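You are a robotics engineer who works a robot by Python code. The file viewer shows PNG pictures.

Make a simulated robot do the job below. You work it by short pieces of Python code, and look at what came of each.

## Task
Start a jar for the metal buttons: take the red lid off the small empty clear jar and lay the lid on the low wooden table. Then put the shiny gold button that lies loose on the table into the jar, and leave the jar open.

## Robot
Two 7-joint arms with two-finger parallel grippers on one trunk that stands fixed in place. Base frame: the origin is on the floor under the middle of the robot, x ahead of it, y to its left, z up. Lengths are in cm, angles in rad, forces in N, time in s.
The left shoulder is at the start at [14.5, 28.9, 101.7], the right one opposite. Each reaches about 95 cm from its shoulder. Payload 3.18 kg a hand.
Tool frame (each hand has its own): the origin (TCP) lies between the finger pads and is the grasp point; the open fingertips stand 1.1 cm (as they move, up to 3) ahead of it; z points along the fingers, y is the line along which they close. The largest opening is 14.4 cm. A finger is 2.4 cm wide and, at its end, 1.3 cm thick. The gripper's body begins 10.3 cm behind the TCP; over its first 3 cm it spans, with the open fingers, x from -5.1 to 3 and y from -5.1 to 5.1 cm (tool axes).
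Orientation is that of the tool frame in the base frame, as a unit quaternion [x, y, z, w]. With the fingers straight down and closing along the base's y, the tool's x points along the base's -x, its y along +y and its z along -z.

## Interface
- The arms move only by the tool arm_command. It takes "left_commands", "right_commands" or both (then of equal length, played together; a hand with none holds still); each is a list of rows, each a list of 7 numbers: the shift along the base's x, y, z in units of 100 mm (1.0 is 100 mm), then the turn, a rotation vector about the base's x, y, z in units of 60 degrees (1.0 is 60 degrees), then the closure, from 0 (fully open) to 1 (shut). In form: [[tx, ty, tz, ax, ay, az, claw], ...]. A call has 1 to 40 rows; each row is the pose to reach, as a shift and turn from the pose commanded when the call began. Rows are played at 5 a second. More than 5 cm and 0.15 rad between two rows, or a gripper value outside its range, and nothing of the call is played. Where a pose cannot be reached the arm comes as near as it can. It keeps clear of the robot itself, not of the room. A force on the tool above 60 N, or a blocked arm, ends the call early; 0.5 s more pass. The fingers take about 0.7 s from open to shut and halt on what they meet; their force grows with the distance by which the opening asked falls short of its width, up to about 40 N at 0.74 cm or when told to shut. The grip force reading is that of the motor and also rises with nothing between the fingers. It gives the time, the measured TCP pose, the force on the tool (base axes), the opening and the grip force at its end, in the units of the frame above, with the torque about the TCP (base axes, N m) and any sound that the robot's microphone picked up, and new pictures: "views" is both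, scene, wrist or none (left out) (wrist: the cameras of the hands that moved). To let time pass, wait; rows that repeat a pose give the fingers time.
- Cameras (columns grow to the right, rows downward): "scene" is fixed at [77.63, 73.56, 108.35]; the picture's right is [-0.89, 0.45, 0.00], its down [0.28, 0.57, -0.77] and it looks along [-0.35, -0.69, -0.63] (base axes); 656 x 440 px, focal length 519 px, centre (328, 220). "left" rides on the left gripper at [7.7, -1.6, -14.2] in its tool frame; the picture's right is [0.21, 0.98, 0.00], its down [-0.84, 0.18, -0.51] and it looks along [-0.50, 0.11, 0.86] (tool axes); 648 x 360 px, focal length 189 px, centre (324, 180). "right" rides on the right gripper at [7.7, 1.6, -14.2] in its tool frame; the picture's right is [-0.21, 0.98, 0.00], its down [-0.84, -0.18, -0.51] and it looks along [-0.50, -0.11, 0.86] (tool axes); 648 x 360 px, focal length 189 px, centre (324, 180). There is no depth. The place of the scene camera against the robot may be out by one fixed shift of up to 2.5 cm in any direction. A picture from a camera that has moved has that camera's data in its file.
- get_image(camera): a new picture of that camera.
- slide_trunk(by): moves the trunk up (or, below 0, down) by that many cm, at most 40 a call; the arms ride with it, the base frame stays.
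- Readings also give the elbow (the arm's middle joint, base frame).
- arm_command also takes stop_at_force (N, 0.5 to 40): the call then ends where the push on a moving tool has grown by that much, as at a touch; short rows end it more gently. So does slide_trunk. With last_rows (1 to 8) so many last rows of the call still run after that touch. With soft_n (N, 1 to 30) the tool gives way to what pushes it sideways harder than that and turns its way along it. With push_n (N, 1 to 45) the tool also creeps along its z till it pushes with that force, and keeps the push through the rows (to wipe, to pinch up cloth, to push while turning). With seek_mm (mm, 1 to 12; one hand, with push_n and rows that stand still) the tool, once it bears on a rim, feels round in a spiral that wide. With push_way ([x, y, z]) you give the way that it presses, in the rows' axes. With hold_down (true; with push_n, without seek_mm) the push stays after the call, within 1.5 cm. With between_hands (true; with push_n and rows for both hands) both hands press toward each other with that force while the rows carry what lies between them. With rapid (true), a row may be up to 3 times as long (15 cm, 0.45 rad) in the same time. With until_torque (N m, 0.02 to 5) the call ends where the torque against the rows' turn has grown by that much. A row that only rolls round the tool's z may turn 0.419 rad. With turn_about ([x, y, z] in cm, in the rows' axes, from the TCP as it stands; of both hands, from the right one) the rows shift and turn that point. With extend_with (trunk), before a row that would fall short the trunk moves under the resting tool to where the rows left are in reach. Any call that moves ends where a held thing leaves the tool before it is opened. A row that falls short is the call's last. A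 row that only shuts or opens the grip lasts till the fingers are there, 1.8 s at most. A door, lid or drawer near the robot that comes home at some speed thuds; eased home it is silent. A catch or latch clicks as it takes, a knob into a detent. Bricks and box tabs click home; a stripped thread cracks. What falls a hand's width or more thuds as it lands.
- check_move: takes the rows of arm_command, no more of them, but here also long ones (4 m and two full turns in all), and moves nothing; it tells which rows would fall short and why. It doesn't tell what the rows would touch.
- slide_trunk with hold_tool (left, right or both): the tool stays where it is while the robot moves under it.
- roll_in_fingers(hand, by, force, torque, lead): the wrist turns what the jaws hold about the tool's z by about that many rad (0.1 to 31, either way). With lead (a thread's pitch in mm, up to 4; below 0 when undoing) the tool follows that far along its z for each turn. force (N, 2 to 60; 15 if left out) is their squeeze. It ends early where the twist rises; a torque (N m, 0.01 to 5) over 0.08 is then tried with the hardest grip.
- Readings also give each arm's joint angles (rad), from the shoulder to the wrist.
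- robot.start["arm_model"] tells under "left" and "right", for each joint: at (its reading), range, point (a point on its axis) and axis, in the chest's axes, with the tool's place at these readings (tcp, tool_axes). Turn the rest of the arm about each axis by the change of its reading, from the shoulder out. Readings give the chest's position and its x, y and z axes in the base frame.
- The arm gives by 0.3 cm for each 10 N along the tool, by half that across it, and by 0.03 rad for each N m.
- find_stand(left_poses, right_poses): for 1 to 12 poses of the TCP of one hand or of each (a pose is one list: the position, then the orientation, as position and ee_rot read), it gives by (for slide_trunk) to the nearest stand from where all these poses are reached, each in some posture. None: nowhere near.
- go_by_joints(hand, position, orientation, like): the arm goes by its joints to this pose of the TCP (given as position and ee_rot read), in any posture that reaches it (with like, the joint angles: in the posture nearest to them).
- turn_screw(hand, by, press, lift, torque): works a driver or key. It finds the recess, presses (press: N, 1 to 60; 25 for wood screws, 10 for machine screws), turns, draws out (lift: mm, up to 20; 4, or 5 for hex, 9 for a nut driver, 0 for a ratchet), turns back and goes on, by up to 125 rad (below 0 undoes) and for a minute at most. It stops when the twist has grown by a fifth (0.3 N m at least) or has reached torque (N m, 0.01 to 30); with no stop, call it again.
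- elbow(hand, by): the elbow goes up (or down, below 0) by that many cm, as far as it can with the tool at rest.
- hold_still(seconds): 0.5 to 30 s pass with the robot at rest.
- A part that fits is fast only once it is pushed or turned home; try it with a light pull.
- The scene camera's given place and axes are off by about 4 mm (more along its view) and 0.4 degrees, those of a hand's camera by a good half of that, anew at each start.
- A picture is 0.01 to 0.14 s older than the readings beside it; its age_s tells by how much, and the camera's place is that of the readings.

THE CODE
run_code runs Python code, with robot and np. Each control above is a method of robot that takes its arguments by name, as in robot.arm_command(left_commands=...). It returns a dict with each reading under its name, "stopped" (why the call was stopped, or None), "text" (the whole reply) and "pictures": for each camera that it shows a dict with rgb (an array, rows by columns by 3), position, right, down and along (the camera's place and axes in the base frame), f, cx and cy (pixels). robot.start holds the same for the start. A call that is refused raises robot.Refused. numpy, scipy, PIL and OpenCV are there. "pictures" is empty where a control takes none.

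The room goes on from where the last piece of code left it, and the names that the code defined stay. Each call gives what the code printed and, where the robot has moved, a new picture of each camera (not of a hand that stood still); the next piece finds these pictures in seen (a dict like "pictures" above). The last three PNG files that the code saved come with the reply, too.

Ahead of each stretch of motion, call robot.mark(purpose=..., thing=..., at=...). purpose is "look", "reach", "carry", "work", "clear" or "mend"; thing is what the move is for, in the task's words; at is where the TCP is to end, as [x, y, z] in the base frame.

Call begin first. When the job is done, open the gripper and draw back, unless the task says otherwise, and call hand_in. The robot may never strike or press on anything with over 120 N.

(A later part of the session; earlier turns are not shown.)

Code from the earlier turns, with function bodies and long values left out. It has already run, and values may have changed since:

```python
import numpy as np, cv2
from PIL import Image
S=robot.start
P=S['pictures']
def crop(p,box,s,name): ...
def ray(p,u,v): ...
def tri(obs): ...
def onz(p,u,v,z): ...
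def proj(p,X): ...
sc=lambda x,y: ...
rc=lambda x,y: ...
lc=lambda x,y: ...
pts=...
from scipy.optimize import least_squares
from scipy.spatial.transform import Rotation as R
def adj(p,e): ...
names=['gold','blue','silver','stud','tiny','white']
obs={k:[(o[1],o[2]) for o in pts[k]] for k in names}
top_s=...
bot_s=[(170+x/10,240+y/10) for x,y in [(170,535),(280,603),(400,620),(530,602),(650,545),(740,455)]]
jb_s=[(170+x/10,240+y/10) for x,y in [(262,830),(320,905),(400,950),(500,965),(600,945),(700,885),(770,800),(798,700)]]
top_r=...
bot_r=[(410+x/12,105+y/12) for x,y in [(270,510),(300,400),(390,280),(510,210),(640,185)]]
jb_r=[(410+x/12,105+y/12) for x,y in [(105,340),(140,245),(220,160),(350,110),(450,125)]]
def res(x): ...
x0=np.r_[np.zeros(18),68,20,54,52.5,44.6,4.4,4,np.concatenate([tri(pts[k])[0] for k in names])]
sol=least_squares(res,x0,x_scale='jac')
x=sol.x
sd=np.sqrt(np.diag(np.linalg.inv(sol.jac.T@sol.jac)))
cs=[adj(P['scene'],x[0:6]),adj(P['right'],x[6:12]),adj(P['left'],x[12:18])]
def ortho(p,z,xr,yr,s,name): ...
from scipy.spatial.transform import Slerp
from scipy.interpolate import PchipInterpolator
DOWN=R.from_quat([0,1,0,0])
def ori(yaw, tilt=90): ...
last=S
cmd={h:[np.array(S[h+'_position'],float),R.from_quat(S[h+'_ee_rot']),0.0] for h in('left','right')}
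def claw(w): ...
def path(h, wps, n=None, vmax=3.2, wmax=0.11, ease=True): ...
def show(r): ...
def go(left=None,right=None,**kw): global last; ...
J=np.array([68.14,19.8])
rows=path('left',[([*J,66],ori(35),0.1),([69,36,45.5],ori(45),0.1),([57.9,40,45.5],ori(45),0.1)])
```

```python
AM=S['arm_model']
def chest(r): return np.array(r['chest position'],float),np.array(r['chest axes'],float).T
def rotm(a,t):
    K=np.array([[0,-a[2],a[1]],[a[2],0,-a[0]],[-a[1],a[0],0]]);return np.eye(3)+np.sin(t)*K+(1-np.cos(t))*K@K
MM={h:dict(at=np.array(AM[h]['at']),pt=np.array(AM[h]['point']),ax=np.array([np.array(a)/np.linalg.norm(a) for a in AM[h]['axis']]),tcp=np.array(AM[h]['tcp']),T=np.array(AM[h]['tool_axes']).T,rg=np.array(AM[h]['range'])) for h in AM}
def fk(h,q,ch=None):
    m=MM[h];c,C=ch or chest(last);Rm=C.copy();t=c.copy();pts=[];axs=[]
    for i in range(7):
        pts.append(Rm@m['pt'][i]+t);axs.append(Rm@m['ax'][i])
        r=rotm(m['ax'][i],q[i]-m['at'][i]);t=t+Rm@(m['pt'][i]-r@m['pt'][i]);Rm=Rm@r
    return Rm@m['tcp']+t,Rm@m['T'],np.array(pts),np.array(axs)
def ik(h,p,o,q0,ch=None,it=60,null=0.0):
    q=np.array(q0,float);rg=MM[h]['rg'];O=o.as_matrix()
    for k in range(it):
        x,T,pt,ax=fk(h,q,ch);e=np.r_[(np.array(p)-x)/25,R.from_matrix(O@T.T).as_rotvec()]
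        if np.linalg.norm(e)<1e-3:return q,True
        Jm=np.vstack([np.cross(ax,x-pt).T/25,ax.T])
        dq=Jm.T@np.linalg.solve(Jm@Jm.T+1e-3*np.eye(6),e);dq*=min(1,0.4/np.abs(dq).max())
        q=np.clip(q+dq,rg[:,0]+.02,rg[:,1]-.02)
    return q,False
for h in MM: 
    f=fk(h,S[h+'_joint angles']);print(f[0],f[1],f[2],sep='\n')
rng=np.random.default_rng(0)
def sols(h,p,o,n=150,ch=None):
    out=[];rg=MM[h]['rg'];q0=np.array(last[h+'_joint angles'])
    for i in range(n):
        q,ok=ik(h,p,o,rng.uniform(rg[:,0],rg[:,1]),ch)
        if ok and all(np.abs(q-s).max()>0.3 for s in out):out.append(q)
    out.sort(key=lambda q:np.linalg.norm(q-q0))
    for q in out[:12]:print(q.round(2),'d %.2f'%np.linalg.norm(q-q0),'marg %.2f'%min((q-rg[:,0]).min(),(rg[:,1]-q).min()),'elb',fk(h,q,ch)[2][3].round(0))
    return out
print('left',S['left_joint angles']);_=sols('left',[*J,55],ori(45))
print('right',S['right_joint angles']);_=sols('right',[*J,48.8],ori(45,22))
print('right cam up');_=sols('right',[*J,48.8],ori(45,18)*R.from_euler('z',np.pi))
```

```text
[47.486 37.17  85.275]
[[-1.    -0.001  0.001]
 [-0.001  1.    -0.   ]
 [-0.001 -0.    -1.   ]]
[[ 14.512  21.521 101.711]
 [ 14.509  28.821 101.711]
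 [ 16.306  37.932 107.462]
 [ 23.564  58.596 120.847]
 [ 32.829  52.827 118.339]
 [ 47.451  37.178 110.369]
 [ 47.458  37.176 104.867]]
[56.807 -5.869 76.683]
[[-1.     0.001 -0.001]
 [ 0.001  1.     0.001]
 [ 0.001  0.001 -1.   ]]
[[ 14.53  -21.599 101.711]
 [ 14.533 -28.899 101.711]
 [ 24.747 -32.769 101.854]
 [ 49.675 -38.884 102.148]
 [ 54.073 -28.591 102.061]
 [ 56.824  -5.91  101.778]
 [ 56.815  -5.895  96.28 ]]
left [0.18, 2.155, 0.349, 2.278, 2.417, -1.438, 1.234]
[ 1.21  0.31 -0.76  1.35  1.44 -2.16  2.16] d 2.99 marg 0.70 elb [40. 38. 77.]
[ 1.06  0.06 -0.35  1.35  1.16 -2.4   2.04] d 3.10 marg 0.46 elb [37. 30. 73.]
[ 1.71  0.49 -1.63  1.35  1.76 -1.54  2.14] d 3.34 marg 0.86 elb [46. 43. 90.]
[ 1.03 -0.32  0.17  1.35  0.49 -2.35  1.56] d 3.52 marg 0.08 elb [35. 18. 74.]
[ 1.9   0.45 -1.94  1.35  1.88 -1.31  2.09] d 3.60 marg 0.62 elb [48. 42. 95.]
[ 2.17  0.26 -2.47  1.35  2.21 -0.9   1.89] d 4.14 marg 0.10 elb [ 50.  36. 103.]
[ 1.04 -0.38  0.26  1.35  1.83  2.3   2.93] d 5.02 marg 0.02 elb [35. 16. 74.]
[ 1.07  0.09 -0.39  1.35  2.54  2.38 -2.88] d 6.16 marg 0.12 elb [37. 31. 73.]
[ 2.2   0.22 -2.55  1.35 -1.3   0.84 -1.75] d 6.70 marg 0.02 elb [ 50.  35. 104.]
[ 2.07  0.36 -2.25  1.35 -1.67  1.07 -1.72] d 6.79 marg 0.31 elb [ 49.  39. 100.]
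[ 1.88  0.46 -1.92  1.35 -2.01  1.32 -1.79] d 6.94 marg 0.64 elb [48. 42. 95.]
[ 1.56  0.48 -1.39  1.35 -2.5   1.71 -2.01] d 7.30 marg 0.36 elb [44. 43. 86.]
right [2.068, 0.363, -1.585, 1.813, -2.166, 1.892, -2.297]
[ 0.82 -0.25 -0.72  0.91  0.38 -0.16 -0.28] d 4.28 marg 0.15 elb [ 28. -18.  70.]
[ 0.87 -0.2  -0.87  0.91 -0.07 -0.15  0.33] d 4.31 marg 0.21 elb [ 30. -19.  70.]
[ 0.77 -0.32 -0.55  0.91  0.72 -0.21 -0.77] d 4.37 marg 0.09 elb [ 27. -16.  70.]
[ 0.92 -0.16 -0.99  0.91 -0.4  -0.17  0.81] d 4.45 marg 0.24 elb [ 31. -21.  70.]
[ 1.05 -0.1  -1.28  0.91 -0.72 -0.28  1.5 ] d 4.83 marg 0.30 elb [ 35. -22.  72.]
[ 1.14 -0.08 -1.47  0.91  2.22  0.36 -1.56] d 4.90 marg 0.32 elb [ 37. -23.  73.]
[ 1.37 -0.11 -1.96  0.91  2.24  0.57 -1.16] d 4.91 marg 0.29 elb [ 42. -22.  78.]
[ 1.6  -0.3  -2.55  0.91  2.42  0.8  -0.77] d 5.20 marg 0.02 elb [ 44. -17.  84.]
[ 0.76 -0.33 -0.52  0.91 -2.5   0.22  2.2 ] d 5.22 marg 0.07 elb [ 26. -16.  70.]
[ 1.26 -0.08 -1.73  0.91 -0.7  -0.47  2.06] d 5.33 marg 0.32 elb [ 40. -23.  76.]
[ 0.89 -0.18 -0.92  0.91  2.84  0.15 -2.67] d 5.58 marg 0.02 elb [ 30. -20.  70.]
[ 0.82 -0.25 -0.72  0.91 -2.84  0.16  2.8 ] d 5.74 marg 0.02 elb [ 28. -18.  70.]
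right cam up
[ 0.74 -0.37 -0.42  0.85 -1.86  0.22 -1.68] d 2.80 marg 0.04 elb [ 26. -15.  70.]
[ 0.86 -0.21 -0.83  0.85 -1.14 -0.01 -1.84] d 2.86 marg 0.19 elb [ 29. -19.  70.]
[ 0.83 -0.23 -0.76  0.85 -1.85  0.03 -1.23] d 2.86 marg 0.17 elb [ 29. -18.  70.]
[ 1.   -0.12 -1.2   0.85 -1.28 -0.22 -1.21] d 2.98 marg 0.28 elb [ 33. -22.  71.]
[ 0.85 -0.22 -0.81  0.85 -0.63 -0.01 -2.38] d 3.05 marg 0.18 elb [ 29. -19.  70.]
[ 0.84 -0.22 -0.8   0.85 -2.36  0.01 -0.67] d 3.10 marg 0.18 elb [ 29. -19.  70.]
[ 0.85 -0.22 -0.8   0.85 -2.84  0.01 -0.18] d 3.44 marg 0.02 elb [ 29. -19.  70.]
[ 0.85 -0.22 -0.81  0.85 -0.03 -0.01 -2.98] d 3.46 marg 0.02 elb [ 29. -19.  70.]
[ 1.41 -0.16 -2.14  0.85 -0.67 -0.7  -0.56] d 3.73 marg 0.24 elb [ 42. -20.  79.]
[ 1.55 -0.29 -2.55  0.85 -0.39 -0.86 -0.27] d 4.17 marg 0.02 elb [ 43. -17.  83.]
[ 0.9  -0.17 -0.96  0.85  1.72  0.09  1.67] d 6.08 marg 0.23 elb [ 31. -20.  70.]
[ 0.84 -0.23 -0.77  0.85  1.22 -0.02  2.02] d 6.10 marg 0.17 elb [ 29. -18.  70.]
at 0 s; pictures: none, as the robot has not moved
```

```python
def jpath(h,q1,pr=True):
    q0=np.array(last[h+'_joint angles']);L=0;A=0;pv=None
    for i,t in enumerate(np.linspace(0,1,21)):
        x,T,pt,_=fk(h,q0+(q1-q0)*t)
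        if pv is not None:L+=np.linalg.norm(x-pv[0]);A+=R.from_matrix(T@pv[1].T).magnitude()
        pv=(x,T)
        if pr and i%2==0:print('  %.1f'%t,x.round(0),'z',T[:,2].round(2),'x',T[:,0].round(2),'elb',pt[3].round(0))
    return round(L,1),round(A,2)
def allsols(h,p,o,n=200):
    out=[];rg=MM[h]['rg']
    for i in range(n):
        q,ok=ik(h,p,o,rng.uniform(rg[:,0],rg[:,1]))
        if ok and all(np.abs(q-s).max()>0.2 for s in out):out.append(q)
    sc_=[(jpath(h,q,False),q) for q in out];sc_.sort(key=lambda a:a[0][0]+15*a[0][1])
    for a,q in sc_[:8]:print(a,q.round(2))
    return [q for a,q in sc_]
print('left');QL=allsols('left',[*J,66],ori(20))
jpath('left',QL[0])
g=np.r_[J,48.8]
for yaw,tilt in[(45,24),(35,25),(58,24)]:
    o=ori(yaw,tilt);a=o.apply([0,0,1])
    print('right down',yaw,tilt,g-12*a);QR=allsols('right',g-12*a+[0,0,1],o);jpath('right',QR[0])
o=ori(45,18)*R.from_euler('z',np.pi);a=o.apply([0,0,1])
print('right up');QU=allsols('right',g-12*a+[0,0,1],o);jpath('right',QU[0])
```

```text
left
(np.float64(54.5), 1.31) [ 1.66  0.53 -1.27  1.51  1.89 -2.    1.93]
(np.float64(57.6), 1.17) [ 1.45  0.43 -0.93  1.51  1.84 -2.33  2.02]
(np.float64(60.0), 1.1) [ 1.31  0.31 -0.68  1.51  1.83 -2.62  2.11]
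(np.float64(61.4), 1.08) [ 1.25  0.22 -0.54  1.51  1.87 -2.84  2.21]
(np.float64(51.3), 1.81) [ 2.18  0.48 -2.07  1.51  2.11 -1.35  1.69]
(np.float64(55.6), 2.09) [ 2.35  0.37 -2.36  1.51  2.26 -1.11  1.55]
(np.float64(87.5), 6.29) [ 1.52  0.48 -1.05  1.5  -2.84  2.2  -2.72]
(np.float64(88.9), 6.26) [ 1.67  0.53 -1.29  1.5  -2.56  1.99 -2.53]
  0.0 [47. 37. 85.] z [ 0. -0. -1.] x [-1. -0. -0.] elb [ 24.  59. 121.]
  0.1 [49. 42. 85.] z [ 0.06 -0.06 -1.  ] x [-0.98 -0.21 -0.05] elb [ 20.  62. 116.]
  0.2 [50. 46. 83.] z [ 0.1  -0.12 -0.99] x [-0.92 -0.38 -0.05] elb [ 18.  64. 111.]
  0.3 [51. 48. 80.] z [ 0.11 -0.19 -0.98] x [-0.87 -0.5  -0.  ] elb [ 17.  65. 105.]
  0.4 [53. 48. 76.] z [ 0.1  -0.25 -0.96] x [-0.82 -0.56  0.06] elb [18. 65. 99.]
  0.5 [55. 46. 71.] z [ 0.07 -0.31 -0.95] x [-0.8  -0.58  0.13] elb [21. 64. 94.]
  0.6 [57. 41. 68.] z [ 0.02 -0.33 -0.94] x [-0.8  -0.57  0.18] elb [25. 62. 90.]
  0.7 [60. 36. 66.] z [-0.03 -0.32 -0.95] x [-0.82 -0.53  0.2 ] elb [30. 59. 88.]
  0.8 [63. 30. 65.] z [-0.06 -0.26 -0.96] x [-0.86 -0.48  0.18] elb [36. 55. 87.]
  0.9 [65. 25. 65.] z [-0.06 -0.15 -0.99] x [-0.9  -0.42  0.12] elb [41. 50. 88.]
  1.0 [68. 20. 66.] z [-0.  0. -1.] x [-0.94 -0.34  0.  ] elb [45. 45. 90.]
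right down 45 24 [60.388 12.048 53.681]
(np.float64(49.0), 5.21) [ 1.53  0.19 -2.05  1.6  -0.23 -0.95  2.11]
(np.float64(49.2), 5.23) [ 1.75  0.03 -2.37  1.6  -0.13 -1.11  2.51]
(np.float64(53.0), 5.18) [ 1.22  0.28 -1.65  1.6  -0.25 -0.77  1.62]
(np.float64(58.2), 5.18) [ 1.03  0.27 -1.41  1.6  -0.2  -0.67  1.28]
(np.float64(67.6), 5.18) [ 0.82  0.2  -1.13  1.6  -0.07 -0.59  0.83]
(np.float64(81.7), 5.22) [ 0.63  0.08 -0.86  1.6   0.16 -0.56  0.31]
(np.float64(92.0), 5.26) [ 0.52 -0.03 -0.7   1.6   0.31 -0.58 -0.02]
(np.float64(101.6), 5.0) [ 1.69  0.08 -2.28  1.6   2.41  1.06 -1.32]
  0.0 [57. -6. 77.] z [-0.  0. -1.] x [-1.  0.  0.] elb [ 50. -39. 102.]
  0.1 [54. -1. 73.] z [-0.11  0.17 -0.98] x [-0.94  0.31  0.16] elb [ 50. -38. 100.]
  0.2 [52.  4. 71.] z [-0.21  0.36 -0.91] x [-0.71  0.59  0.39] elb [ 50. -38.  98.]
  0.3 [49.  9. 70.] z [-0.28  0.54 -0.8 ] x [-0.29  0.74  0.6 ] elb [ 50. -37.  96.]
  0.4 [48. 13. 69.] z [-0.29  0.7  -0.66] x [0.23 0.72 0.66] elb [ 49. -37.  94.]
  0.5 [49. 17. 69.] z [-0.22  0.83 -0.51] x [0.71 0.5  0.5 ] elb [ 49. -36.  92.]
  0.6 [50. 19. 68.] z [-0.09  0.91 -0.4 ] x [0.98 0.16 0.14] elb [ 48. -35.  90.]
  0.7 [53. 20. 67.] z [ 0.09  0.94 -0.33] x [ 0.93 -0.19 -0.3 ] elb [ 48. -35.  88.]
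  0.8 [56. 19. 63.] z [ 0.29  0.91 -0.31] x [ 0.61 -0.42 -0.67] elb [ 47. -34.  86.]
  0.9 [59. 16. 59.] z [ 0.48  0.8  -0.34] x [ 0.14 -0.46 -0.88] elb [ 46. -34.  84.]
  1.0 [60. 12. 55.] z [ 0.65  0.65 -0.41] x [-0.29 -0.29 -0.91] elb [ 45. -33.  82.]
right down 35 25 [59.231 13.562 53.871]
(np.float64(55.6), 5.33) [ 1.54  0.06 -2.11  1.59  0.02 -1.27  2.26]
(np.float64(56.5), 5.37) [ 1.77 -0.14 -2.42  1.59  0.21 -1.38  2.64]
(np.float64(57.9), 5.31) [ 1.24  0.17 -1.73  1.59 -0.15 -1.11  1.83]
(np.float64(60.2), 5.3) [ 1.09  0.18 -1.55  1.59 -0.21 -1.02  1.62]
(np.float64(66.0), 5.29) [ 0.86  0.14 -1.27  1.59 -0.27 -0.88  1.28]
(np.float64(74.8), 5.29) [ 0.65  0.04 -1.    1.59 -0.27 -0.75  0.89]
(np.float64(80.8), 5.29) [ 0.55 -0.03 -0.87  1.59 -0.24 -0.68  0.67]
(np.float64(92.7), 5.31) [ 0.41 -0.17 -0.68  1.59 -0.13 -0.59  0.26]
  0.0 [57. -6. 77.] z [-0.  0. -1.] x [-1.  0.  0.] elb [ 50. -39. 102.]
  0.1 [54.  0. 73.] z [-0.12  0.19 -0.97] x [-0.94  0.3   0.17] elb [ 50. -38. 100.]
  0.2 [50.  6. 71.] z [-0.23  0.39 -0.89] x [-0.7   0.57  0.43] elb [ 50. -37.  98.]
  0.3 [48. 12. 71.] z [-0.3   0.59 -0.75] x [-0.26  0.71  0.66] elb [ 50. -36.  96.]
  0.4 [47. 17. 71.] z [-0.3   0.75 -0.59] x [0.29 0.66 0.69] elb [ 50. -35.  94.]
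  0.5 [47. 21. 71.] z [-0.2   0.88 -0.43] x [0.78 0.41 0.48] elb [ 49. -33.  92.]
  0.6 [50. 23. 70.] z [-0.03  0.95 -0.32] x [1.   0.06 0.06] elb [ 49. -32.  90.]
  0.7 [53. 23. 68.] z [ 0.18  0.94 -0.27] x [ 0.88 -0.28 -0.39] elb [ 48. -31.  88.]
  0.8 [56. 22. 64.] z [ 0.4   0.87 -0.29] x [ 0.49 -0.47 -0.73] elb [ 48. -30.  86.]
  0.9 [58. 18. 59.] z [ 0.6   0.72 -0.35] x [ 0.02 -0.45 -0.89] elb [ 47. -29.  84.]
  1.0 [59. 14. 55.] z [ 0.74  0.52 -0.42] x [-0.35 -0.24 -0.91] elb [ 46. -28.  82.]
right down 58 24 [62.331 10.503 53.681]
(np.float64(32.4), 5.26) [ 0.83  0.23 -0.96  1.52 -2.61  0.48  2.76]
(np.float64(39.3), 5.1) [ 1.76  0.16 -2.32  1.52 -0.59 -0.71  2.52]
(np.float64(41.1), 5.12) [ 1.88  0.01 -2.55  1.52 -0.52 -0.88  2.8 ]
(np.float64(43.3), 5.04) [ 1.41  0.34 -1.79  1.52 -0.43 -0.4   1.71]
(np.float64(47.5), 5.02) [ 1.3   0.35 -1.64  1.52 -0.25 -0.35  1.39]
(np.float64(50.8), 5.02) [ 1.24  0.36 -1.55  1.52 -0.12 -0.33  1.17]
(np.float64(54.5), 5.02) [ 1.18  0.35 -1.47  1.52  0.02 -0.32  0.96]
(np.float64(57.8), 5.19) [ 0.47 -0.38 -0.14  1.52 -2.77  1.09  1.6 ]
  0.0 [57. -6. 77.] z [-0.  0. -1.] x [-1.  0.  0.] elb [ 50. -39. 102.]
  0.1 [58. -2. 74.] z [ 0.02  0.15 -0.99] x [-0.9   0.44  0.05] elb [ 50. -38.  98.]
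  0.2 [59.  2. 72.] z [ 0.04  0.29 -0.96] x [-0.6   0.77  0.21] elb [ 49. -38.  94.]
  0.3 [60.  5. 70.] z [ 0.07  0.42 -0.91] x [-0.16  0.9   0.4 ] elb [ 48. -37.  90.]
  0.4 [60.  8. 68.] z [ 0.1   0.53 -0.84] x [0.33 0.78 0.53] elb [ 46. -37.  86.]
  0.5 [61. 10. 66.] z [ 0.14  0.63 -0.76] x [0.74 0.44 0.51] elb [ 44. -37.  82.]
  0.6 [62. 12. 64.] z [ 0.2   0.7  -0.68] x [0.96 0.01 0.29] elb [ 42. -36.  79.]
  0.7 [63. 12. 62.] z [ 0.26  0.75 -0.6 ] x [ 0.92 -0.38 -0.07] elb [ 39. -36.  76.]
  0.8 [63. 12. 60.] z [ 0.33  0.78 -0.53] x [ 0.65 -0.59 -0.47] elb [ 36. -35.  73.]
  0.9 [63. 12. 57.] z [ 0.41  0.79 -0.46] x [ 0.23 -0.58 -0.78] elb [ 32. -35.  70.]
  1.0 [62. 11. 55.] z [ 0.48  0.77 -0.41] x [-0.22 -0.34 -0.91] elb [ 29. -35.  68.]
right up
(np.float64(43.2), 2.58) [ 0.47 -0.04 -0.65  1.53 -2.84  0.36 -0.54]
(np.float64(46.0), 2.69) [ 1.34  0.24 -1.9   1.53 -0.52 -0.87 -1.03]
(np.float64(47.3), 2.64) [ 1.67  0.02 -2.4   1.52 -0.28 -1.19 -0.51]
(np.float64(47.7), 2.75) [ 1.16  0.28 -1.66  1.52 -0.58 -0.71 -1.3 ]
(np.float64(50.0), 2.65) [ 0.4  -0.16 -0.5   1.53 -2.65  0.45 -0.95]
(np.float64(50.1), 2.81) [ 1.03  0.28 -1.48  1.52 -0.59 -0.6  -1.52]
(np.float64(53.3), 2.89) [ 0.92  0.26 -1.32  1.53 -0.55 -0.51 -1.73]
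(np.float64(58.4), 3.01) [ 0.8   0.22 -1.16  1.52 -0.46 -0.42 -2.02]
  0.0 [57. -6. 77.] z [-0.  0. -1.] x [-1.  0.  0.] elb [ 50. -39. 102.]
  0.1 [57.  0. 74.] z [ 0.02  0.18 -0.98] x [-0.99  0.1  -0.  ] elb [ 50. -37.  97.]
  0.2 [57.  6. 72.] z [ 0.04  0.36 -0.93] x [-0.97  0.22  0.05] elb [ 49. -36.  91.]
  0.3 [58. 11. 70.] z [ 0.06  0.53 -0.85] x [-0.92  0.35  0.15] elb [ 47. -35.  86.]
  0.4 [58. 15. 69.] z [ 0.1   0.67 -0.74] x [-0.84  0.46  0.3 ] elb [ 45. -33.  81.]
  0.5 [59. 17. 69.] z [ 0.16  0.77 -0.62] x [-0.71  0.53  0.47] elb [ 41. -32.  77.]
  0.6 [60. 19. 67.] z [ 0.25  0.83 -0.51] x [-0.54  0.55  0.63] elb [ 37. -31.  73.]
  0.7 [61. 19. 65.] z [ 0.35  0.84 -0.41] x [-0.35  0.53  0.78] elb [ 33. -29.  70.]
  0.8 [62. 17. 62.] z [ 0.46  0.82 -0.35] x [-0.14  0.45  0.88] elb [ 28. -28.  68.]
  0.9 [62. 15. 58.] z [ 0.57  0.76 -0.31] x [0.05 0.35 0.94] elb [ 22. -27.  66.]
  1.0 [60. 12. 54.] z [ 0.67  0.67 -0.31] x [0.22 0.22 0.95] elb [ 17. -26.  65.]
at 0 s; pictures: none, as the robot has not moved
```

```python
UP=R.from_euler('z',np.pi)
for yaw,tilt,up in[(45,16,1),(55,16,1),(35,16,1),(62,18,1),(25,18,1),(65,24,0)]:
    o=ori(yaw,tilt)*(UP if up else R.identity());a=o.apply([0,0,1]);g=np.r_[J,48.9]
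    rows=path('right',[(g-11*a+[0,0,1],o,0),(g,o,0)])
    print(yaw,tilt,up,len(rows),(o*cmd['right'][1].inv()).magnitude(),robot.check_move(right_commands=rows)['text'])
```

```text
45 16 1 36 2.520404003566189 right hand would fall short: row 30, 31, 32, 33, 34, 35, 36 (row 30: the arm would meet the robot's body; short by 1.1 cm and 0.0 rad; another posture of the arm reaches the last pose; with extend_with the robot looks for a place from which the rows are in reach)
55 16 1 34 2.3862243308722353 every row is in reach
35 16 1 37 2.656542993322551 right hand would fall short: row 27, 28, 29, 30, 31, 32, 33, 34, 35, 36, 37 (row 27: the arm would meet the robot's body; short by 1.9 cm and 0.122 rad; another posture of the arm reaches the last pose; with extend_with the robot looks for a place from which the rows are in reach)
62 18 1 33 2.2820244352349883 every row is in reach
25 18 1 39 2.7895712244966218 right hand would fall short: row 21, 22, 23, 24, 25, 26, 27, 28, 29, 30, 31, 32, 33, 34, 35, 36, 37, 38, 39 (row 21: joint 5 at its end (1 is at the shoulder); short by 0.6 cm and 0.052 rad; another posture of the arm reaches the last pose; with extend_with the robot looks for a place from which the rows are in reach)
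65 24 0 25 1.57017170780456 right hand would fall short: row 13, 14, 15, 16, 17 (row 13: joint 5 at its end (1 is at the shoulder); short by 0.6 cm and 0.035 rad; another posture of the arm reaches the last pose; with extend_with the robot looks for a place from which the rows are in reach)
at 0 s; pictures: scene
```

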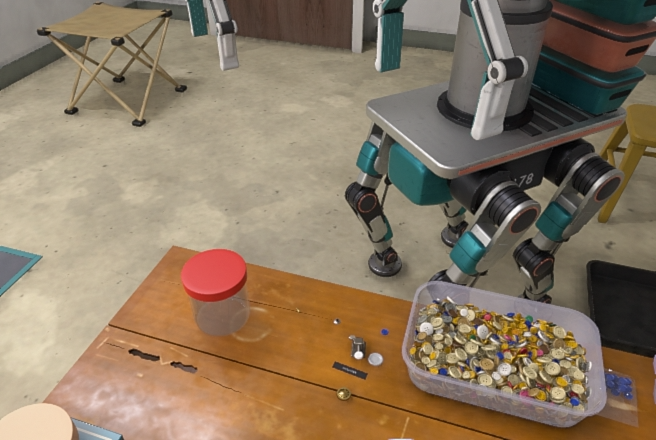

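```python
oR=ori(58,17)*UP;aR=oR.apply([0,0,1]);gR=np.r_[J,48.7]
pre=gR-9*aR+[0,0,0.5]
rows=path('right',[(pre,oR,0)])
chk=robot.check_move(right_commands=path('right',[(pre,oR,0),(gR,oR,0)]));print(len(rows),chk['text'])
if 'every row' in chk['text']:
    robot.mark(purpose='reach',thing='small empty clear jar',at=[float(v) for v in gR])
    r1=go(right=rows,views='both')
```

```text
29 every row is in reach
stopped: None
t: 6.2
left_position: [47.63, 37.2, 85.27]
left_ee_rot: [-0.001, 1.0, 0.0, 0.001]
left_wrist_force: [0.3, 0.6, -0.4]
left_wrist_torque: [-0.01, 0.01, 0.04]
left_gripper_width: 14.42
left_finger_force: 0.0
left_joint angles: [0.18, 2.155, 0.349, 2.278, 2.417, -1.436, 1.234]
left_elbow: [23.61, 58.56, 121.08]
right_position: [63.41, 12.5, 51.95]
right_ee_rot: [0.702, 0.39, 0.521, -0.289]
right_wrist_force: [0.3, 0.8, 0.4]
right_wrist_torque: [-0.01, 0.01, 0.02]
right_gripper_width: 14.36
right_finger_force: 0.1
right_joint angles: [0.703, 0.037, -0.716, 1.293, -2.0, 0.426, -1.258]
right_elbow: [24.74, -28.13, 66.86]
right joints allow a turn about the tool's z of: [1.222, -3.142]
trunk travel left (down, up): [-10.6, 26.4]
chest position: [12.74, -0.05, 102.65]
chest axes: [[0.8857, 0.0, -0.4643], [0.0, 1.0, 0.0], [0.4643, 0.0, 0.8857]]
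at 6 s; pictures: scene, right
```

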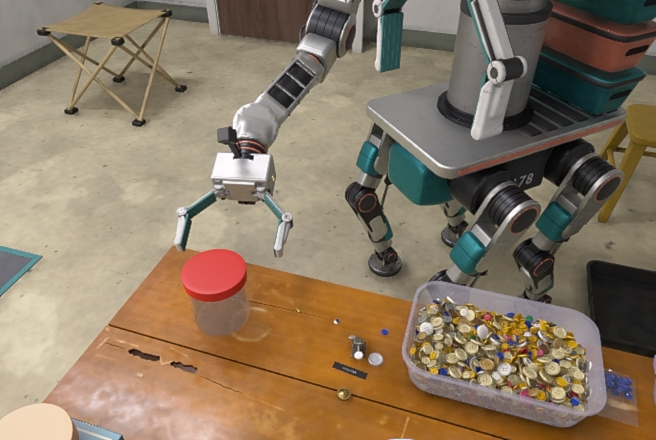

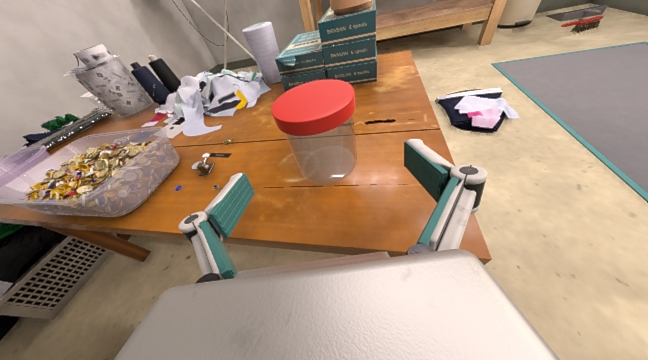

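```python
P1=dict(seen)
crop(P1['right'],(260,70,370,195),9,'a.png')
crop(P1['right'],(165,125,285,205),9,'b.png')
crop(P1['scene'],(160,110,310,270),6,'c.png')
```

```text
at 6 s; pictures: a.png, b.png, c.png
```

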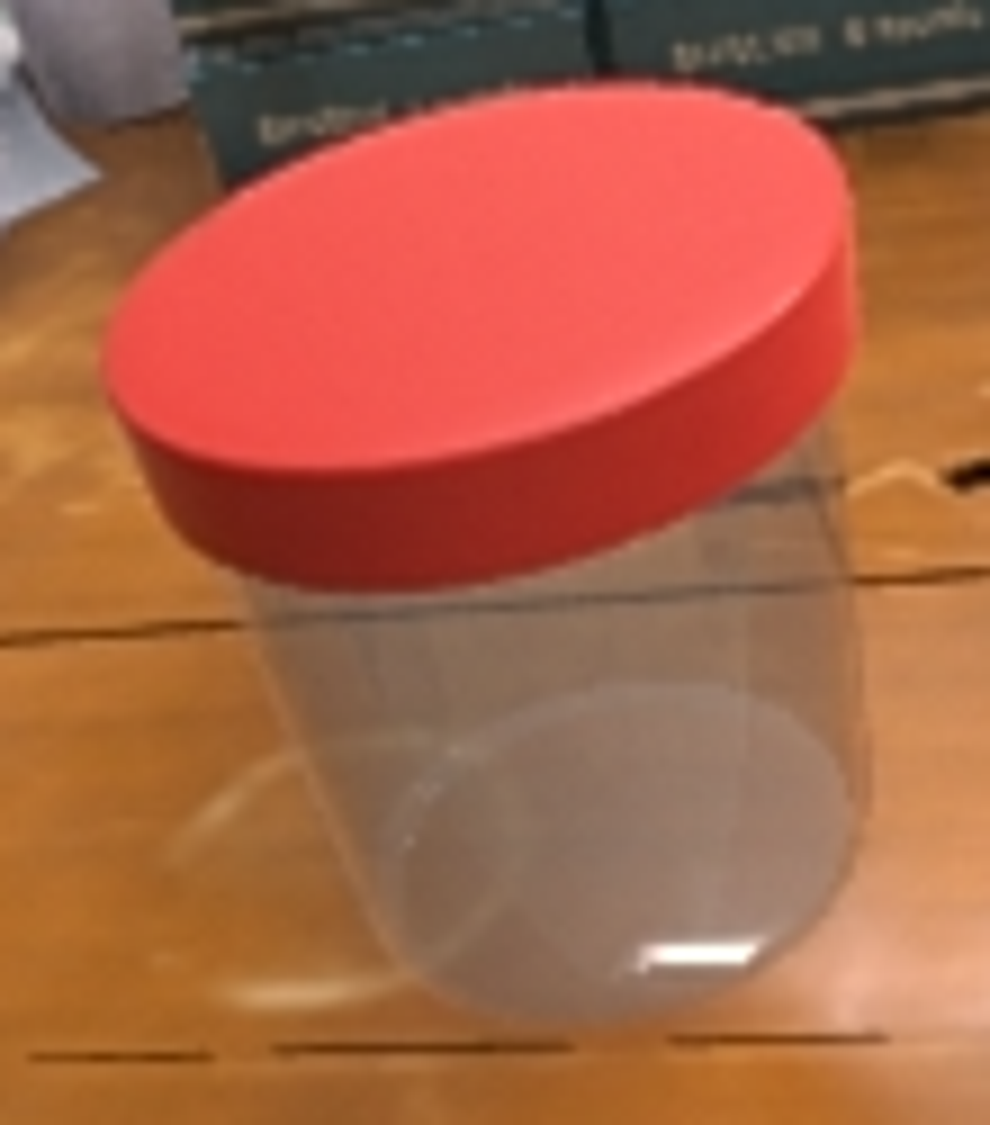

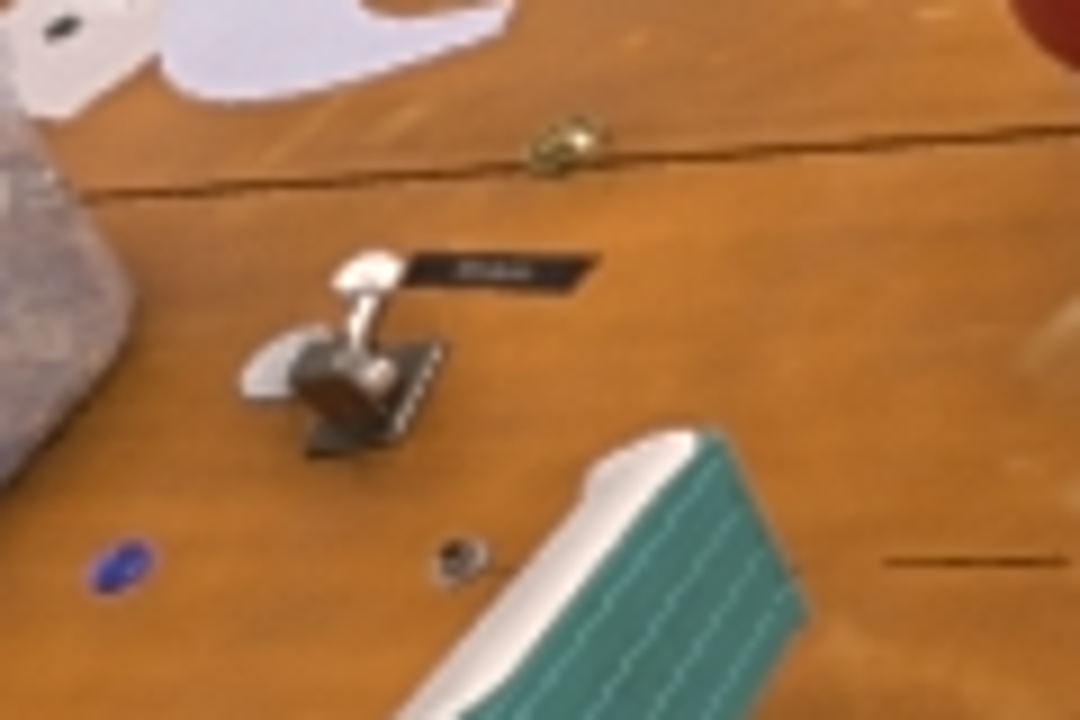

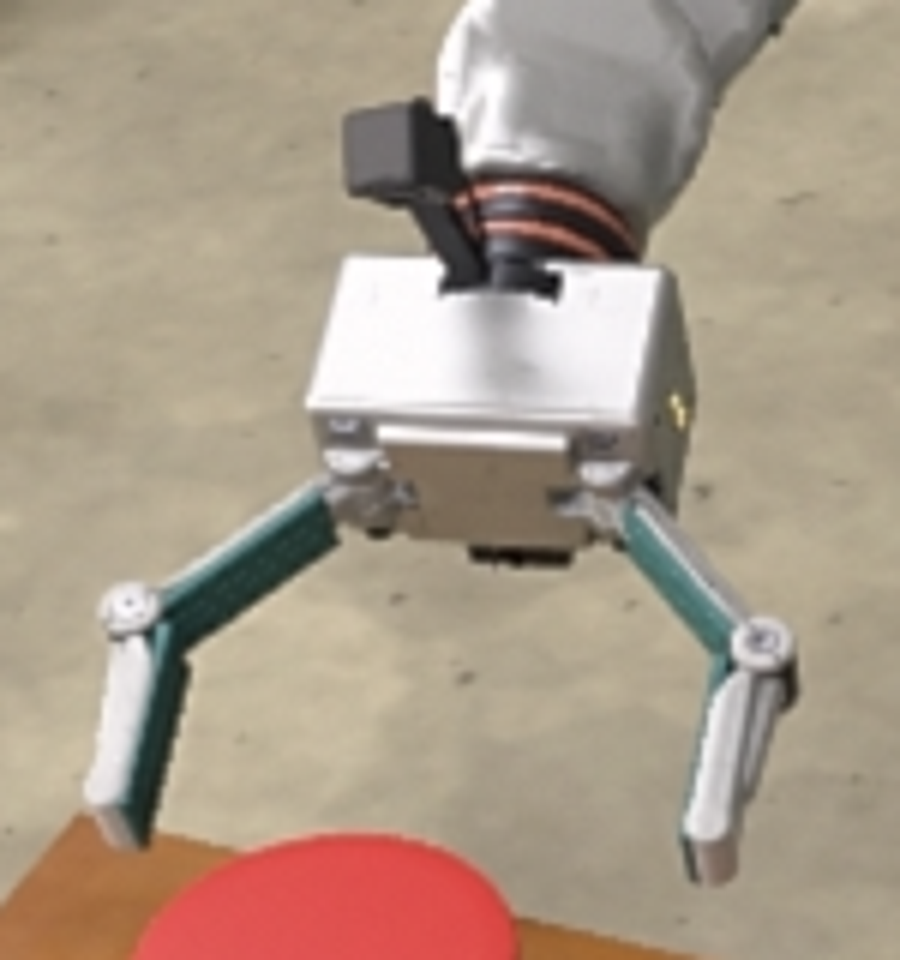

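```python
def adjc(p,e):
    B=np.array([p['right'],p['down'],p['along']]).T
    return adj(p,np.r_[B@e[:3],B@e[3:6]])
VW={'s0':('scene',P['scene']),'r0':('right',P['right']),'l0':('left',P['left']),'r1':('right',P1['right'])}
PO={k:dict(zip(['s0','r0','l0'],obs[k])) for k in names}
b=lambda x,y:(165+x/9,125+y/9)
PO['gold']['r1']=b(565,146);PO['blue']['r1']=b(122,568);PO['stud']['r1']=b(460,560);PO['white']['r1']=b(368,272)
c_=lambda x,y:(290+x/10,300+y/10)
PO['labA']={'s0':c_(421,674),'r1':b(602,256)};PO['labB']={'s0':c_(450,613),'r1':b(574,294)}
HZ={'blue':(.15,.1),'silver':(.25,.15),'stud':(.25,.2),'tiny':(.15,.2),'labA':(.04,.04),'labB':(.04,.04)}
a_=lambda L:[(260+x/9,70+y/9) for x,y in L]
CI=[('s0','top',top_s),('s0','bot',bot_s),('s0','jb',jb_s),('r0','top',top_r),('r0','bot',bot_r),('r0','jb',jb_r),
('r1','top',a_([(103,365),(140,280),(230,195),(350,135),(480,95),(620,80),(750,98),(830,150),(848,215),(790,300),(680,375),(540,435),(400,468),(270,470),(160,440)])),
('r1','bot',a_([(190,545),(280,585),(390,594),(520,575),(650,530),(770,460),(840,385)])),
('r1','jb',a_([(410,975),(490,1015),(590,1027),(690,1008),(780,960),(845,885)]))]
def BA(pr=True):
    global E,JP,PT
    ks=list(PO)
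    def res(x):
        e={'scene':x[0:6],'right':x[6:12],'left':x[12:18]}
        C={k:(adj if c=='scene' else adjc)(p,e[c]) for k,(c,p) in VW.items()}
        r=list(x[0:3]/1.3)+list(x[3:6]/0.005)+list(x[6:9]/.15)+list(x[9:12]/.003)+list(x[12:15]/.15)+list(x[15:18]/.003)
        cx,cy,zt,zb,z0,rl,rj=x[18:25]
        for i,k in enumerate(ks):
            X=x[25+3*i:28+3*i]
            for v,o in PO[k].items(): r+=list((proj(C[v],X)-o)/0.45)
            if k in HZ:r.append((X[2]-z0-HZ[k][0])/HZ[k][1])
        for v,t,L in CI:
            z,rr,s={'top':(zt,rl,.1),'bot':(zb,rl,.1),'jb':(z0,rj,.2)}[t]
            for u,w in L:r.append((np.hypot(*(onz(C[v],u,w,z)[:2]-[cx,cy]))-rr)/s)
        return np.array(r)
    x0=np.r_[np.zeros(18),68,20,54,52.5,44.6,4.4,4,np.concatenate([tri([(VW[v][1],*o) for v,o in PO[k].items()])[0] for k in ks])]
    sol=least_squares(res,x0,x_scale='jac');x=sol.x;sd=np.sqrt(np.diag(np.linalg.inv(sol.jac.T@sol.jac)))
    E={'scene':x[0:6],'right':x[6:12],'left':x[12:18]};JP=x[18:25];PT=dict(zip(ks,x[25:].reshape(-1,3)))
    print(sol.cost,len(sol.fun),x[:18].reshape(3,6),JP,sd[18:25],sep='\n')
    for k in ks:print(k,PT[k])
def cam(c,p): return (adj if c=='scene' else adjc)(p,E[c])
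BA()
```

```text
20.279765598481756
154
[[-0.453 -0.138 -1.792  0.    -0.001 -0.004]
 [ 0.162  0.015 -0.042 -0.006  0.     0.002]
 [-0.053 -0.006 -0.035  0.    -0.001 -0.001]]
[68.124 19.788 54.818 53.27  44.954  4.533  3.876]
[0.101 0.104 0.125 0.134 0.17  0.025 0.057]
gold [58.003 39.93  45.192]
blue [47.75  33.601 45.127]
silver [51.436 37.136 45.205]
stud [53.068 28.577 45.094]
tiny [57.503 24.001 45.077]
white [53.773 36.274 46.512]
labA [57.455 35.473 44.986]
labB [56.634 34.751 44.979]
at 6 s; pictures: none, as the robot has not moved
```

```python
J=JP[:2].copy();ZT=JP[4]
c1=cam('right',P1['right']);rr=[]
for u,v in a_([(245,590),(310,770),(375,930),(840,440),(858,600),(873,750)]):
    o,d=ray(c1,u,v);t=(J-o[:2])@d[:2]/(d[:2]@d[:2]);X=o+t*d;rr.append(np.linalg.norm(X[:2]-J));print(round(rr[-1],2),round(X[2],1))
wj=2*np.mean(rr);print('jar width',wj)
gR=np.r_[J,48.9]-0.6*aR
# compensate the small steady offset between commanded and measured pose
off=cmd['right'][0]-np.array(last['right_position']);print(off)
rows=path('right',[(gR+off,oR,claw(10.5))],n=8)
rows+=[rows[-1][:6]+[claw(w)] for w in (wj+0.9,wj-0.5,wj-0.5)]
robot.mark(purpose='reach',thing='small empty clear jar',at=[float(v) for v in gR])
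r2=go(right=rows,views='both');print(rows[-1][6])
```

```text
3.93 51.7
4.05 48.6
4.08 45.3
4.14 51.6
4.17 49.1
4.18 46.3
jar width 8.184636104555995
[ 0.169  0.001 -0.119]
stopped: None
t: 11.3
left_position: [47.63, 37.2, 85.28]
left_ee_rot: [-0.001, 1.0, 0.0, 0.001]
left_wrist_force: [-0.9, -0.1, -1.1]
left_mean force: [0.2, -0.12, -0.13]
left_wrist_torque: [0.01, 0.0, -0.01]
left_gripper_width: 14.42
left_finger_force: 0.0
left_joint angles: [0.182, 2.155, 0.347, 2.278, 2.417, -1.438, 1.234]
left_elbow: [23.61, 58.56, 121.08]
right_position: [67.76, 19.25, 49.08]
right_ee_rot: [0.702, 0.39, 0.521, -0.287]
right_wrist_force: [0.0, 0.1, -0.1]
right_mean force: [0.13, 0.16, 0.38]
right_wrist_torque: [0.03, -0.03, 0.01]
right_gripper_width: 7.92
right_finger_force: 7.4
right_joint angles: [1.044, -0.08, -1.15, 0.799, -0.447, 0.188, -2.32]
right_elbow: [34.72, -23.24, 72.04]
right joints allow a turn about the tool's z of: [6.283, 0.0]
trunk travel left (down, up): [-10.6, 26.4]
chest position: [12.75, -0.05, 102.63]
chest axes: [[0.8853, 0.0, -0.465], [0.0, 1.0, 0.0], [0.465, 0.0, 0.8853]]
0.4663447149613892
at 11 s; pictures: scene, right
```

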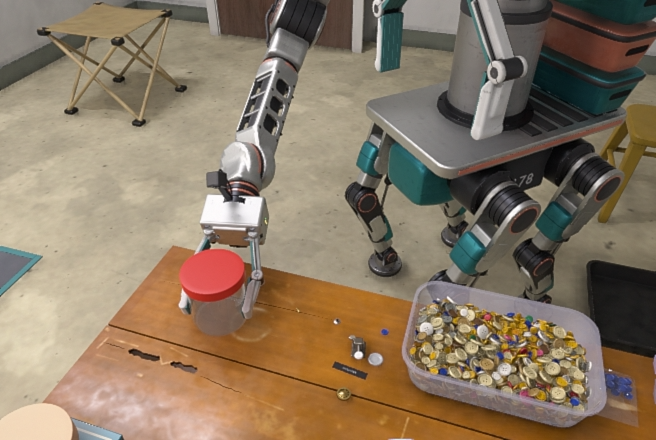

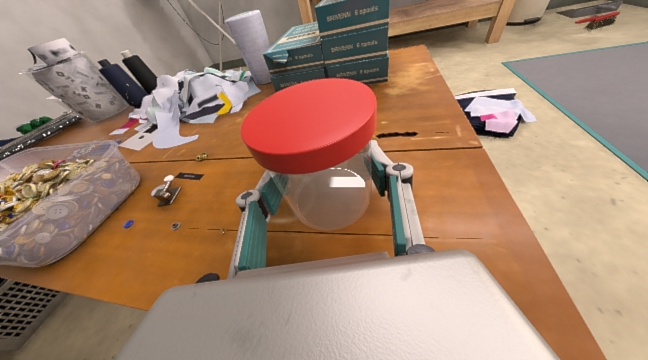

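```python
P2=dict(seen)
def redmask(p):
    im=np.asarray(p['rgb']).astype(float)
    hsv=cv2.cvtColor(im.astype(np.uint8),cv2.COLOR_RGB2HSV).astype(int)
    return (((hsv[...,0]<=6)|(hsv[...,0]>=172))&(hsv[...,1]>100)&(hsv[...,2]>70)).astype(np.uint8)
def overlay(p,items,box,s,name):
    im=np.array(Image.fromarray(np.asarray(p['rgb']).astype(np.uint8)).crop(box).resize((int((box[2]-box[0])*s),int((box[3]-box[1])*s)),Image.BICUBIC))
    for X in items:
        for u,v in (proj(p,np.atleast_2d(X))-box[:2])*s: cv2.circle(im,(int(u),int(v)),2,(0,255,255),-1)
    Image.fromarray(im).save(name)
def circ(c,z,r,n=60):
    t=np.linspace(0,2*np.pi,n,endpoint=False);return np.c_[c[0]+r*np.cos(t),c[1]+r*np.sin(t),np.full(n,z)]
it=[circ(J,JP[2],JP[5]),circ(J,JP[3],JP[5]),circ(J,JP[4],JP[6])]
overlay(cam('right',P2['right']),it,(225,65,425,245),5,'a.png')
overlay(cam('scene',P2['scene']),it,(165,220,280,345),8,'b.png')
q,ok=ik('left',[*J,64],ori(25),[1.8,0.55,-1.55,1.5,1.9,-1.7,1.9]);print(q,ok,jpath('left',q))
```

```text
0.0 [47. 37. 85.] z [ 0.  0. -1.] x [-1. -0. -0.] elb [ 24.  59. 121.]
  0.1 [49. 42. 85.] z [ 0.06 -0.08 -1.  ] x [-0.97 -0.24 -0.04] elb [ 20.  62. 117.]
  0.2 [50. 46. 82.] z [ 0.1  -0.16 -0.98] x [-0.91 -0.42 -0.03] elb [ 17.  64. 111.]
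  0.3 [51. 47. 79.] z [ 0.12 -0.24 -0.96] x [-0.84 -0.54  0.03] elb [ 17.  65. 105.]
  0.4 [53. 46. 74.] z [ 0.11 -0.32 -0.94] x [-0.79 -0.61  0.12] elb [18. 65. 99.]
  0.5 [55. 43. 70.] z [ 0.07 -0.38 -0.92] x [-0.76 -0.62  0.2 ] elb [22. 64. 95.]
  0.6 [58. 38. 67.] z [ 0.02 -0.41 -0.91] x [-0.76 -0.6   0.25] elb [26. 62. 91.]
  0.7 [60. 33. 64.] z [-0.04 -0.38 -0.92] x [-0.78 -0.57  0.27] elb [31. 59. 89.]
  0.8 [62. 27. 63.] z [-0.07 -0.31 -0.95] x [-0.82 -0.52  0.23] elb [37. 55. 89.]
  0.9 [65. 23. 63.] z [-0.07 -0.18 -0.98] x [-0.87 -0.48  0.15] elb [42. 50. 91.]
  1.0 [68. 20. 64.] z [ 0. -0. -1.] x [-0.91 -0.42 -0.  ] elb [46. 45. 94.]
[ 1.819  0.547 -1.564  1.488  1.91  -1.731  1.92 ] True (np.float64(53.4), 1.47)
at 11 s; pictures: a.png, b.png
```

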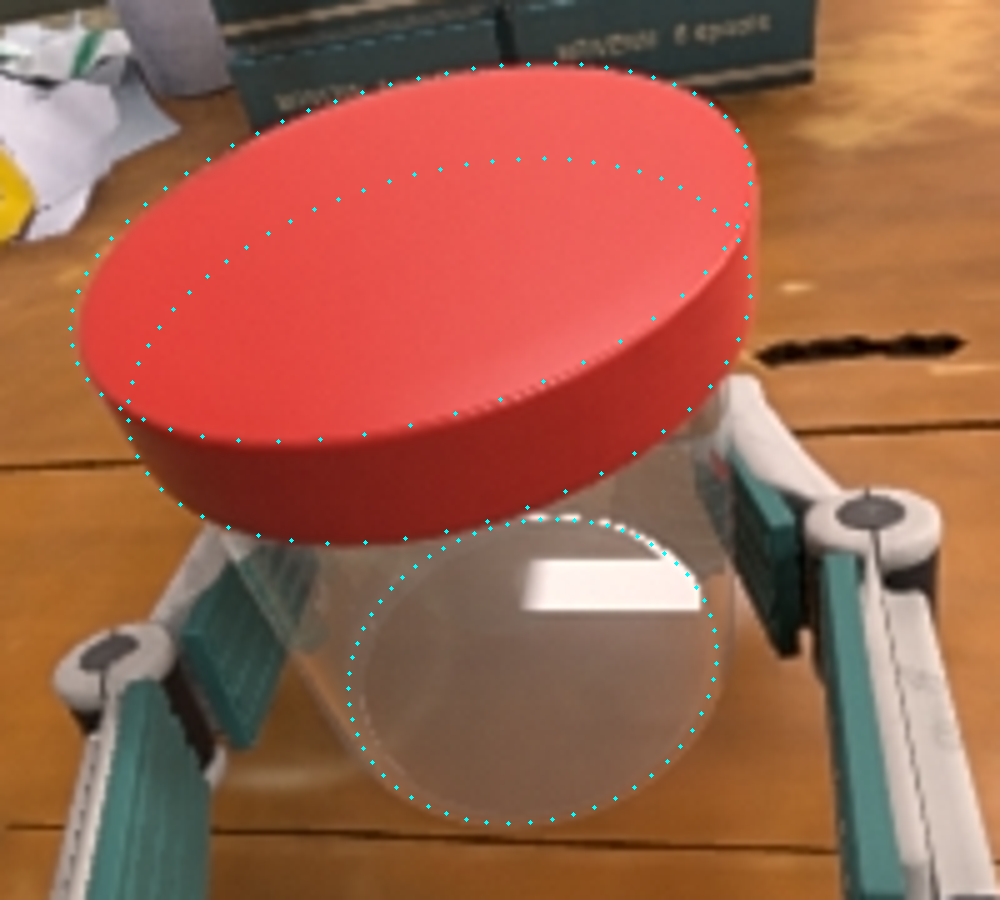

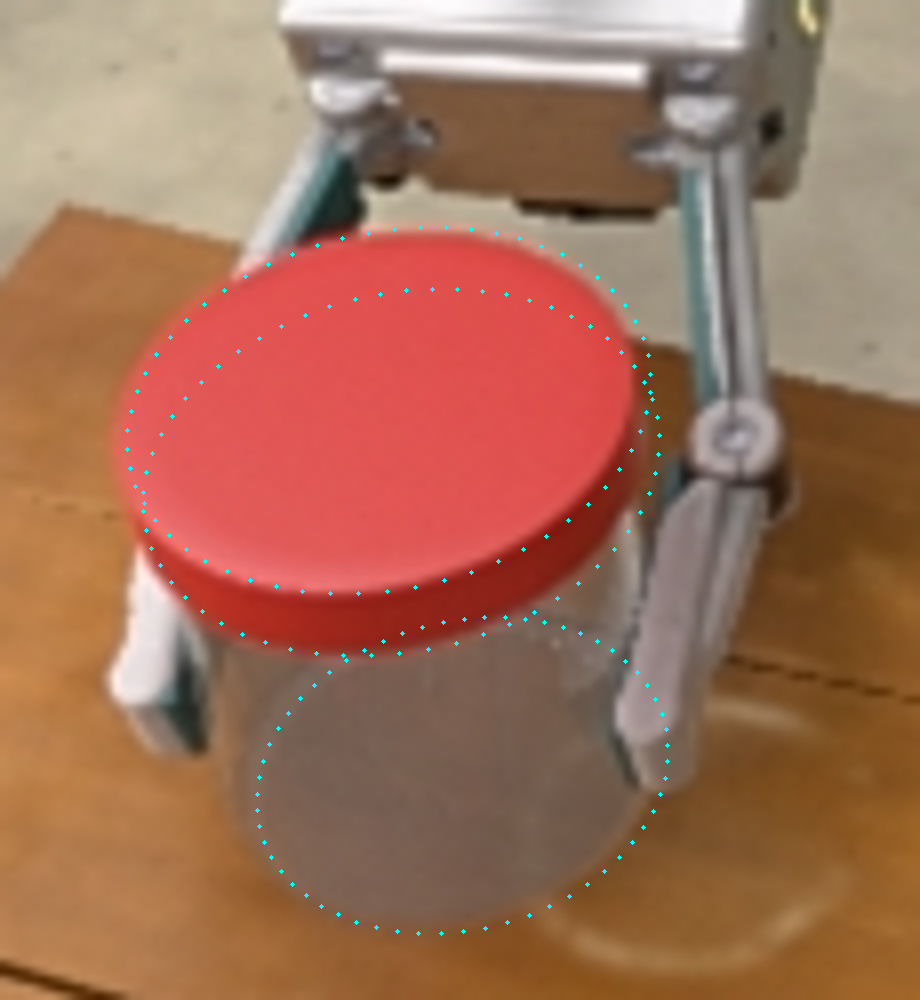

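```python
J=np.array([68.3,19.7])
robot.mark(purpose='reach',thing='red lid',at=[68.3,19.7,56.0])
r=robot.go_by_joints(hand='left',position=[68.3,19.7,64.0],orientation=[float(v) for v in ori(25).as_quat()],like=[float(v) for v in q])
show(r);last=r;cmd['left']=[np.array([68.3,19.7,64.0]),ori(25),0.0]
```

```text
stopped: None
t: 15.6
left_position: [68.32, 19.61, 63.97]
left_ee_rot: [-0.214, 0.977, -0.001, -0.002]
left_wrist_force: [-0.8, -0.6, -0.5]
left_wrist_torque: [-0.01, 0.02, 0.01]
left_gripper_width: 14.42
left_finger_force: 0.1
left_joint angles: [1.815, 0.539, -1.559, 1.475, 1.913, -1.735, 1.913]
left_elbow: [46.18, 44.74, 93.82]
right_position: [67.73, 19.23, 49.08]
right_ee_rot: [0.702, 0.391, 0.521, -0.288]
right_wrist_force: [0.5, -0.8, -0.5]
right_wrist_torque: [0.03, 0.0, 0.01]
right_gripper_width: 7.92
right_finger_force: 7.4
right_joint angles: [1.042, -0.08, -1.15, 0.801, -0.452, 0.187, -2.314]
right_elbow: [34.81, -22.99, 71.64]
trunk travel left (down, up): [-10.6, 26.4]
chest position: [12.75, -0.05, 102.63]
chest axes: [[0.8854, 0.0, -0.4649], [0.0, 1.0, 0.0], [0.4649, 0.0, 0.8854]]
at 16 s; pictures: scene, left
```

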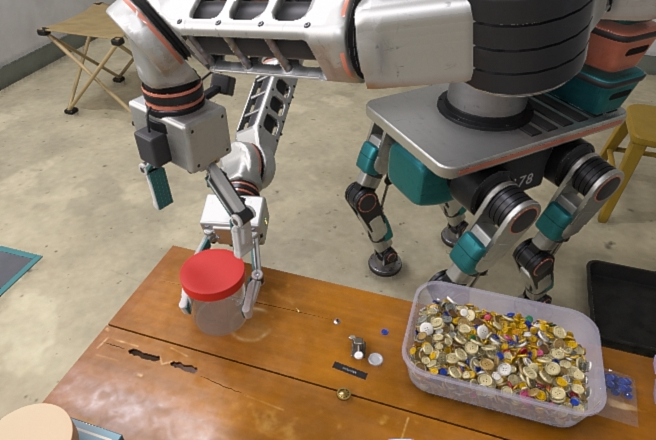

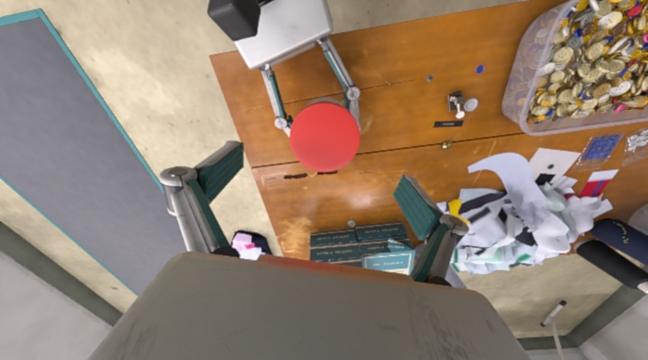

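```python
P3=dict(seen);P3['right']=robot.get_image(camera='right')['pictures']['right']
it=[circ(J,JP[2],JP[5])]+[PT[k] for k in PT]
overlay(cam('left',P3['left']),it,(260,50,500,185),5,'a.png')
crop(P3['right'],(0,0,648,360),2,'b.png')
# finger extension: knuckle hinge of right gripper in tool frame, open vs gripping
def toolcam(p,r,h):
    o=R.from_quat(r[h+'_ee_rot']).inv();q=dict(p);q['position']=o.apply(np.array(p['position'])-r[h+'_position'])
    for k in('right','down','along'):q[k]=o.apply(p[k])
    return q
def onplane(p,u,v,ax,val):
    o,d=ray(p,u,v);return o+d*(val-o[ax])/d[ax]
tcR=toolcam(cam('right',P2['right']),r2,'right');print(tcR['position'])
crop(P1['right'],(170,125,500,260),4,'c.png')
for u,v in[(225+108/5,65+653/5),(225+871/5,65+511/5),(193,220),(470,172)]:print(onplane(tcR,u,v,0,1.35))
```

```text
[  7.698   1.794 -14.303]
[ 1.35  -5.048 -3.655]
[ 1.35   5.308 -3.623]
[ 1.35  -8.001 -5.409]
[ 1.35   8.392 -5.456]
at 16 s; pictures: a.png, b.png, c.png
```

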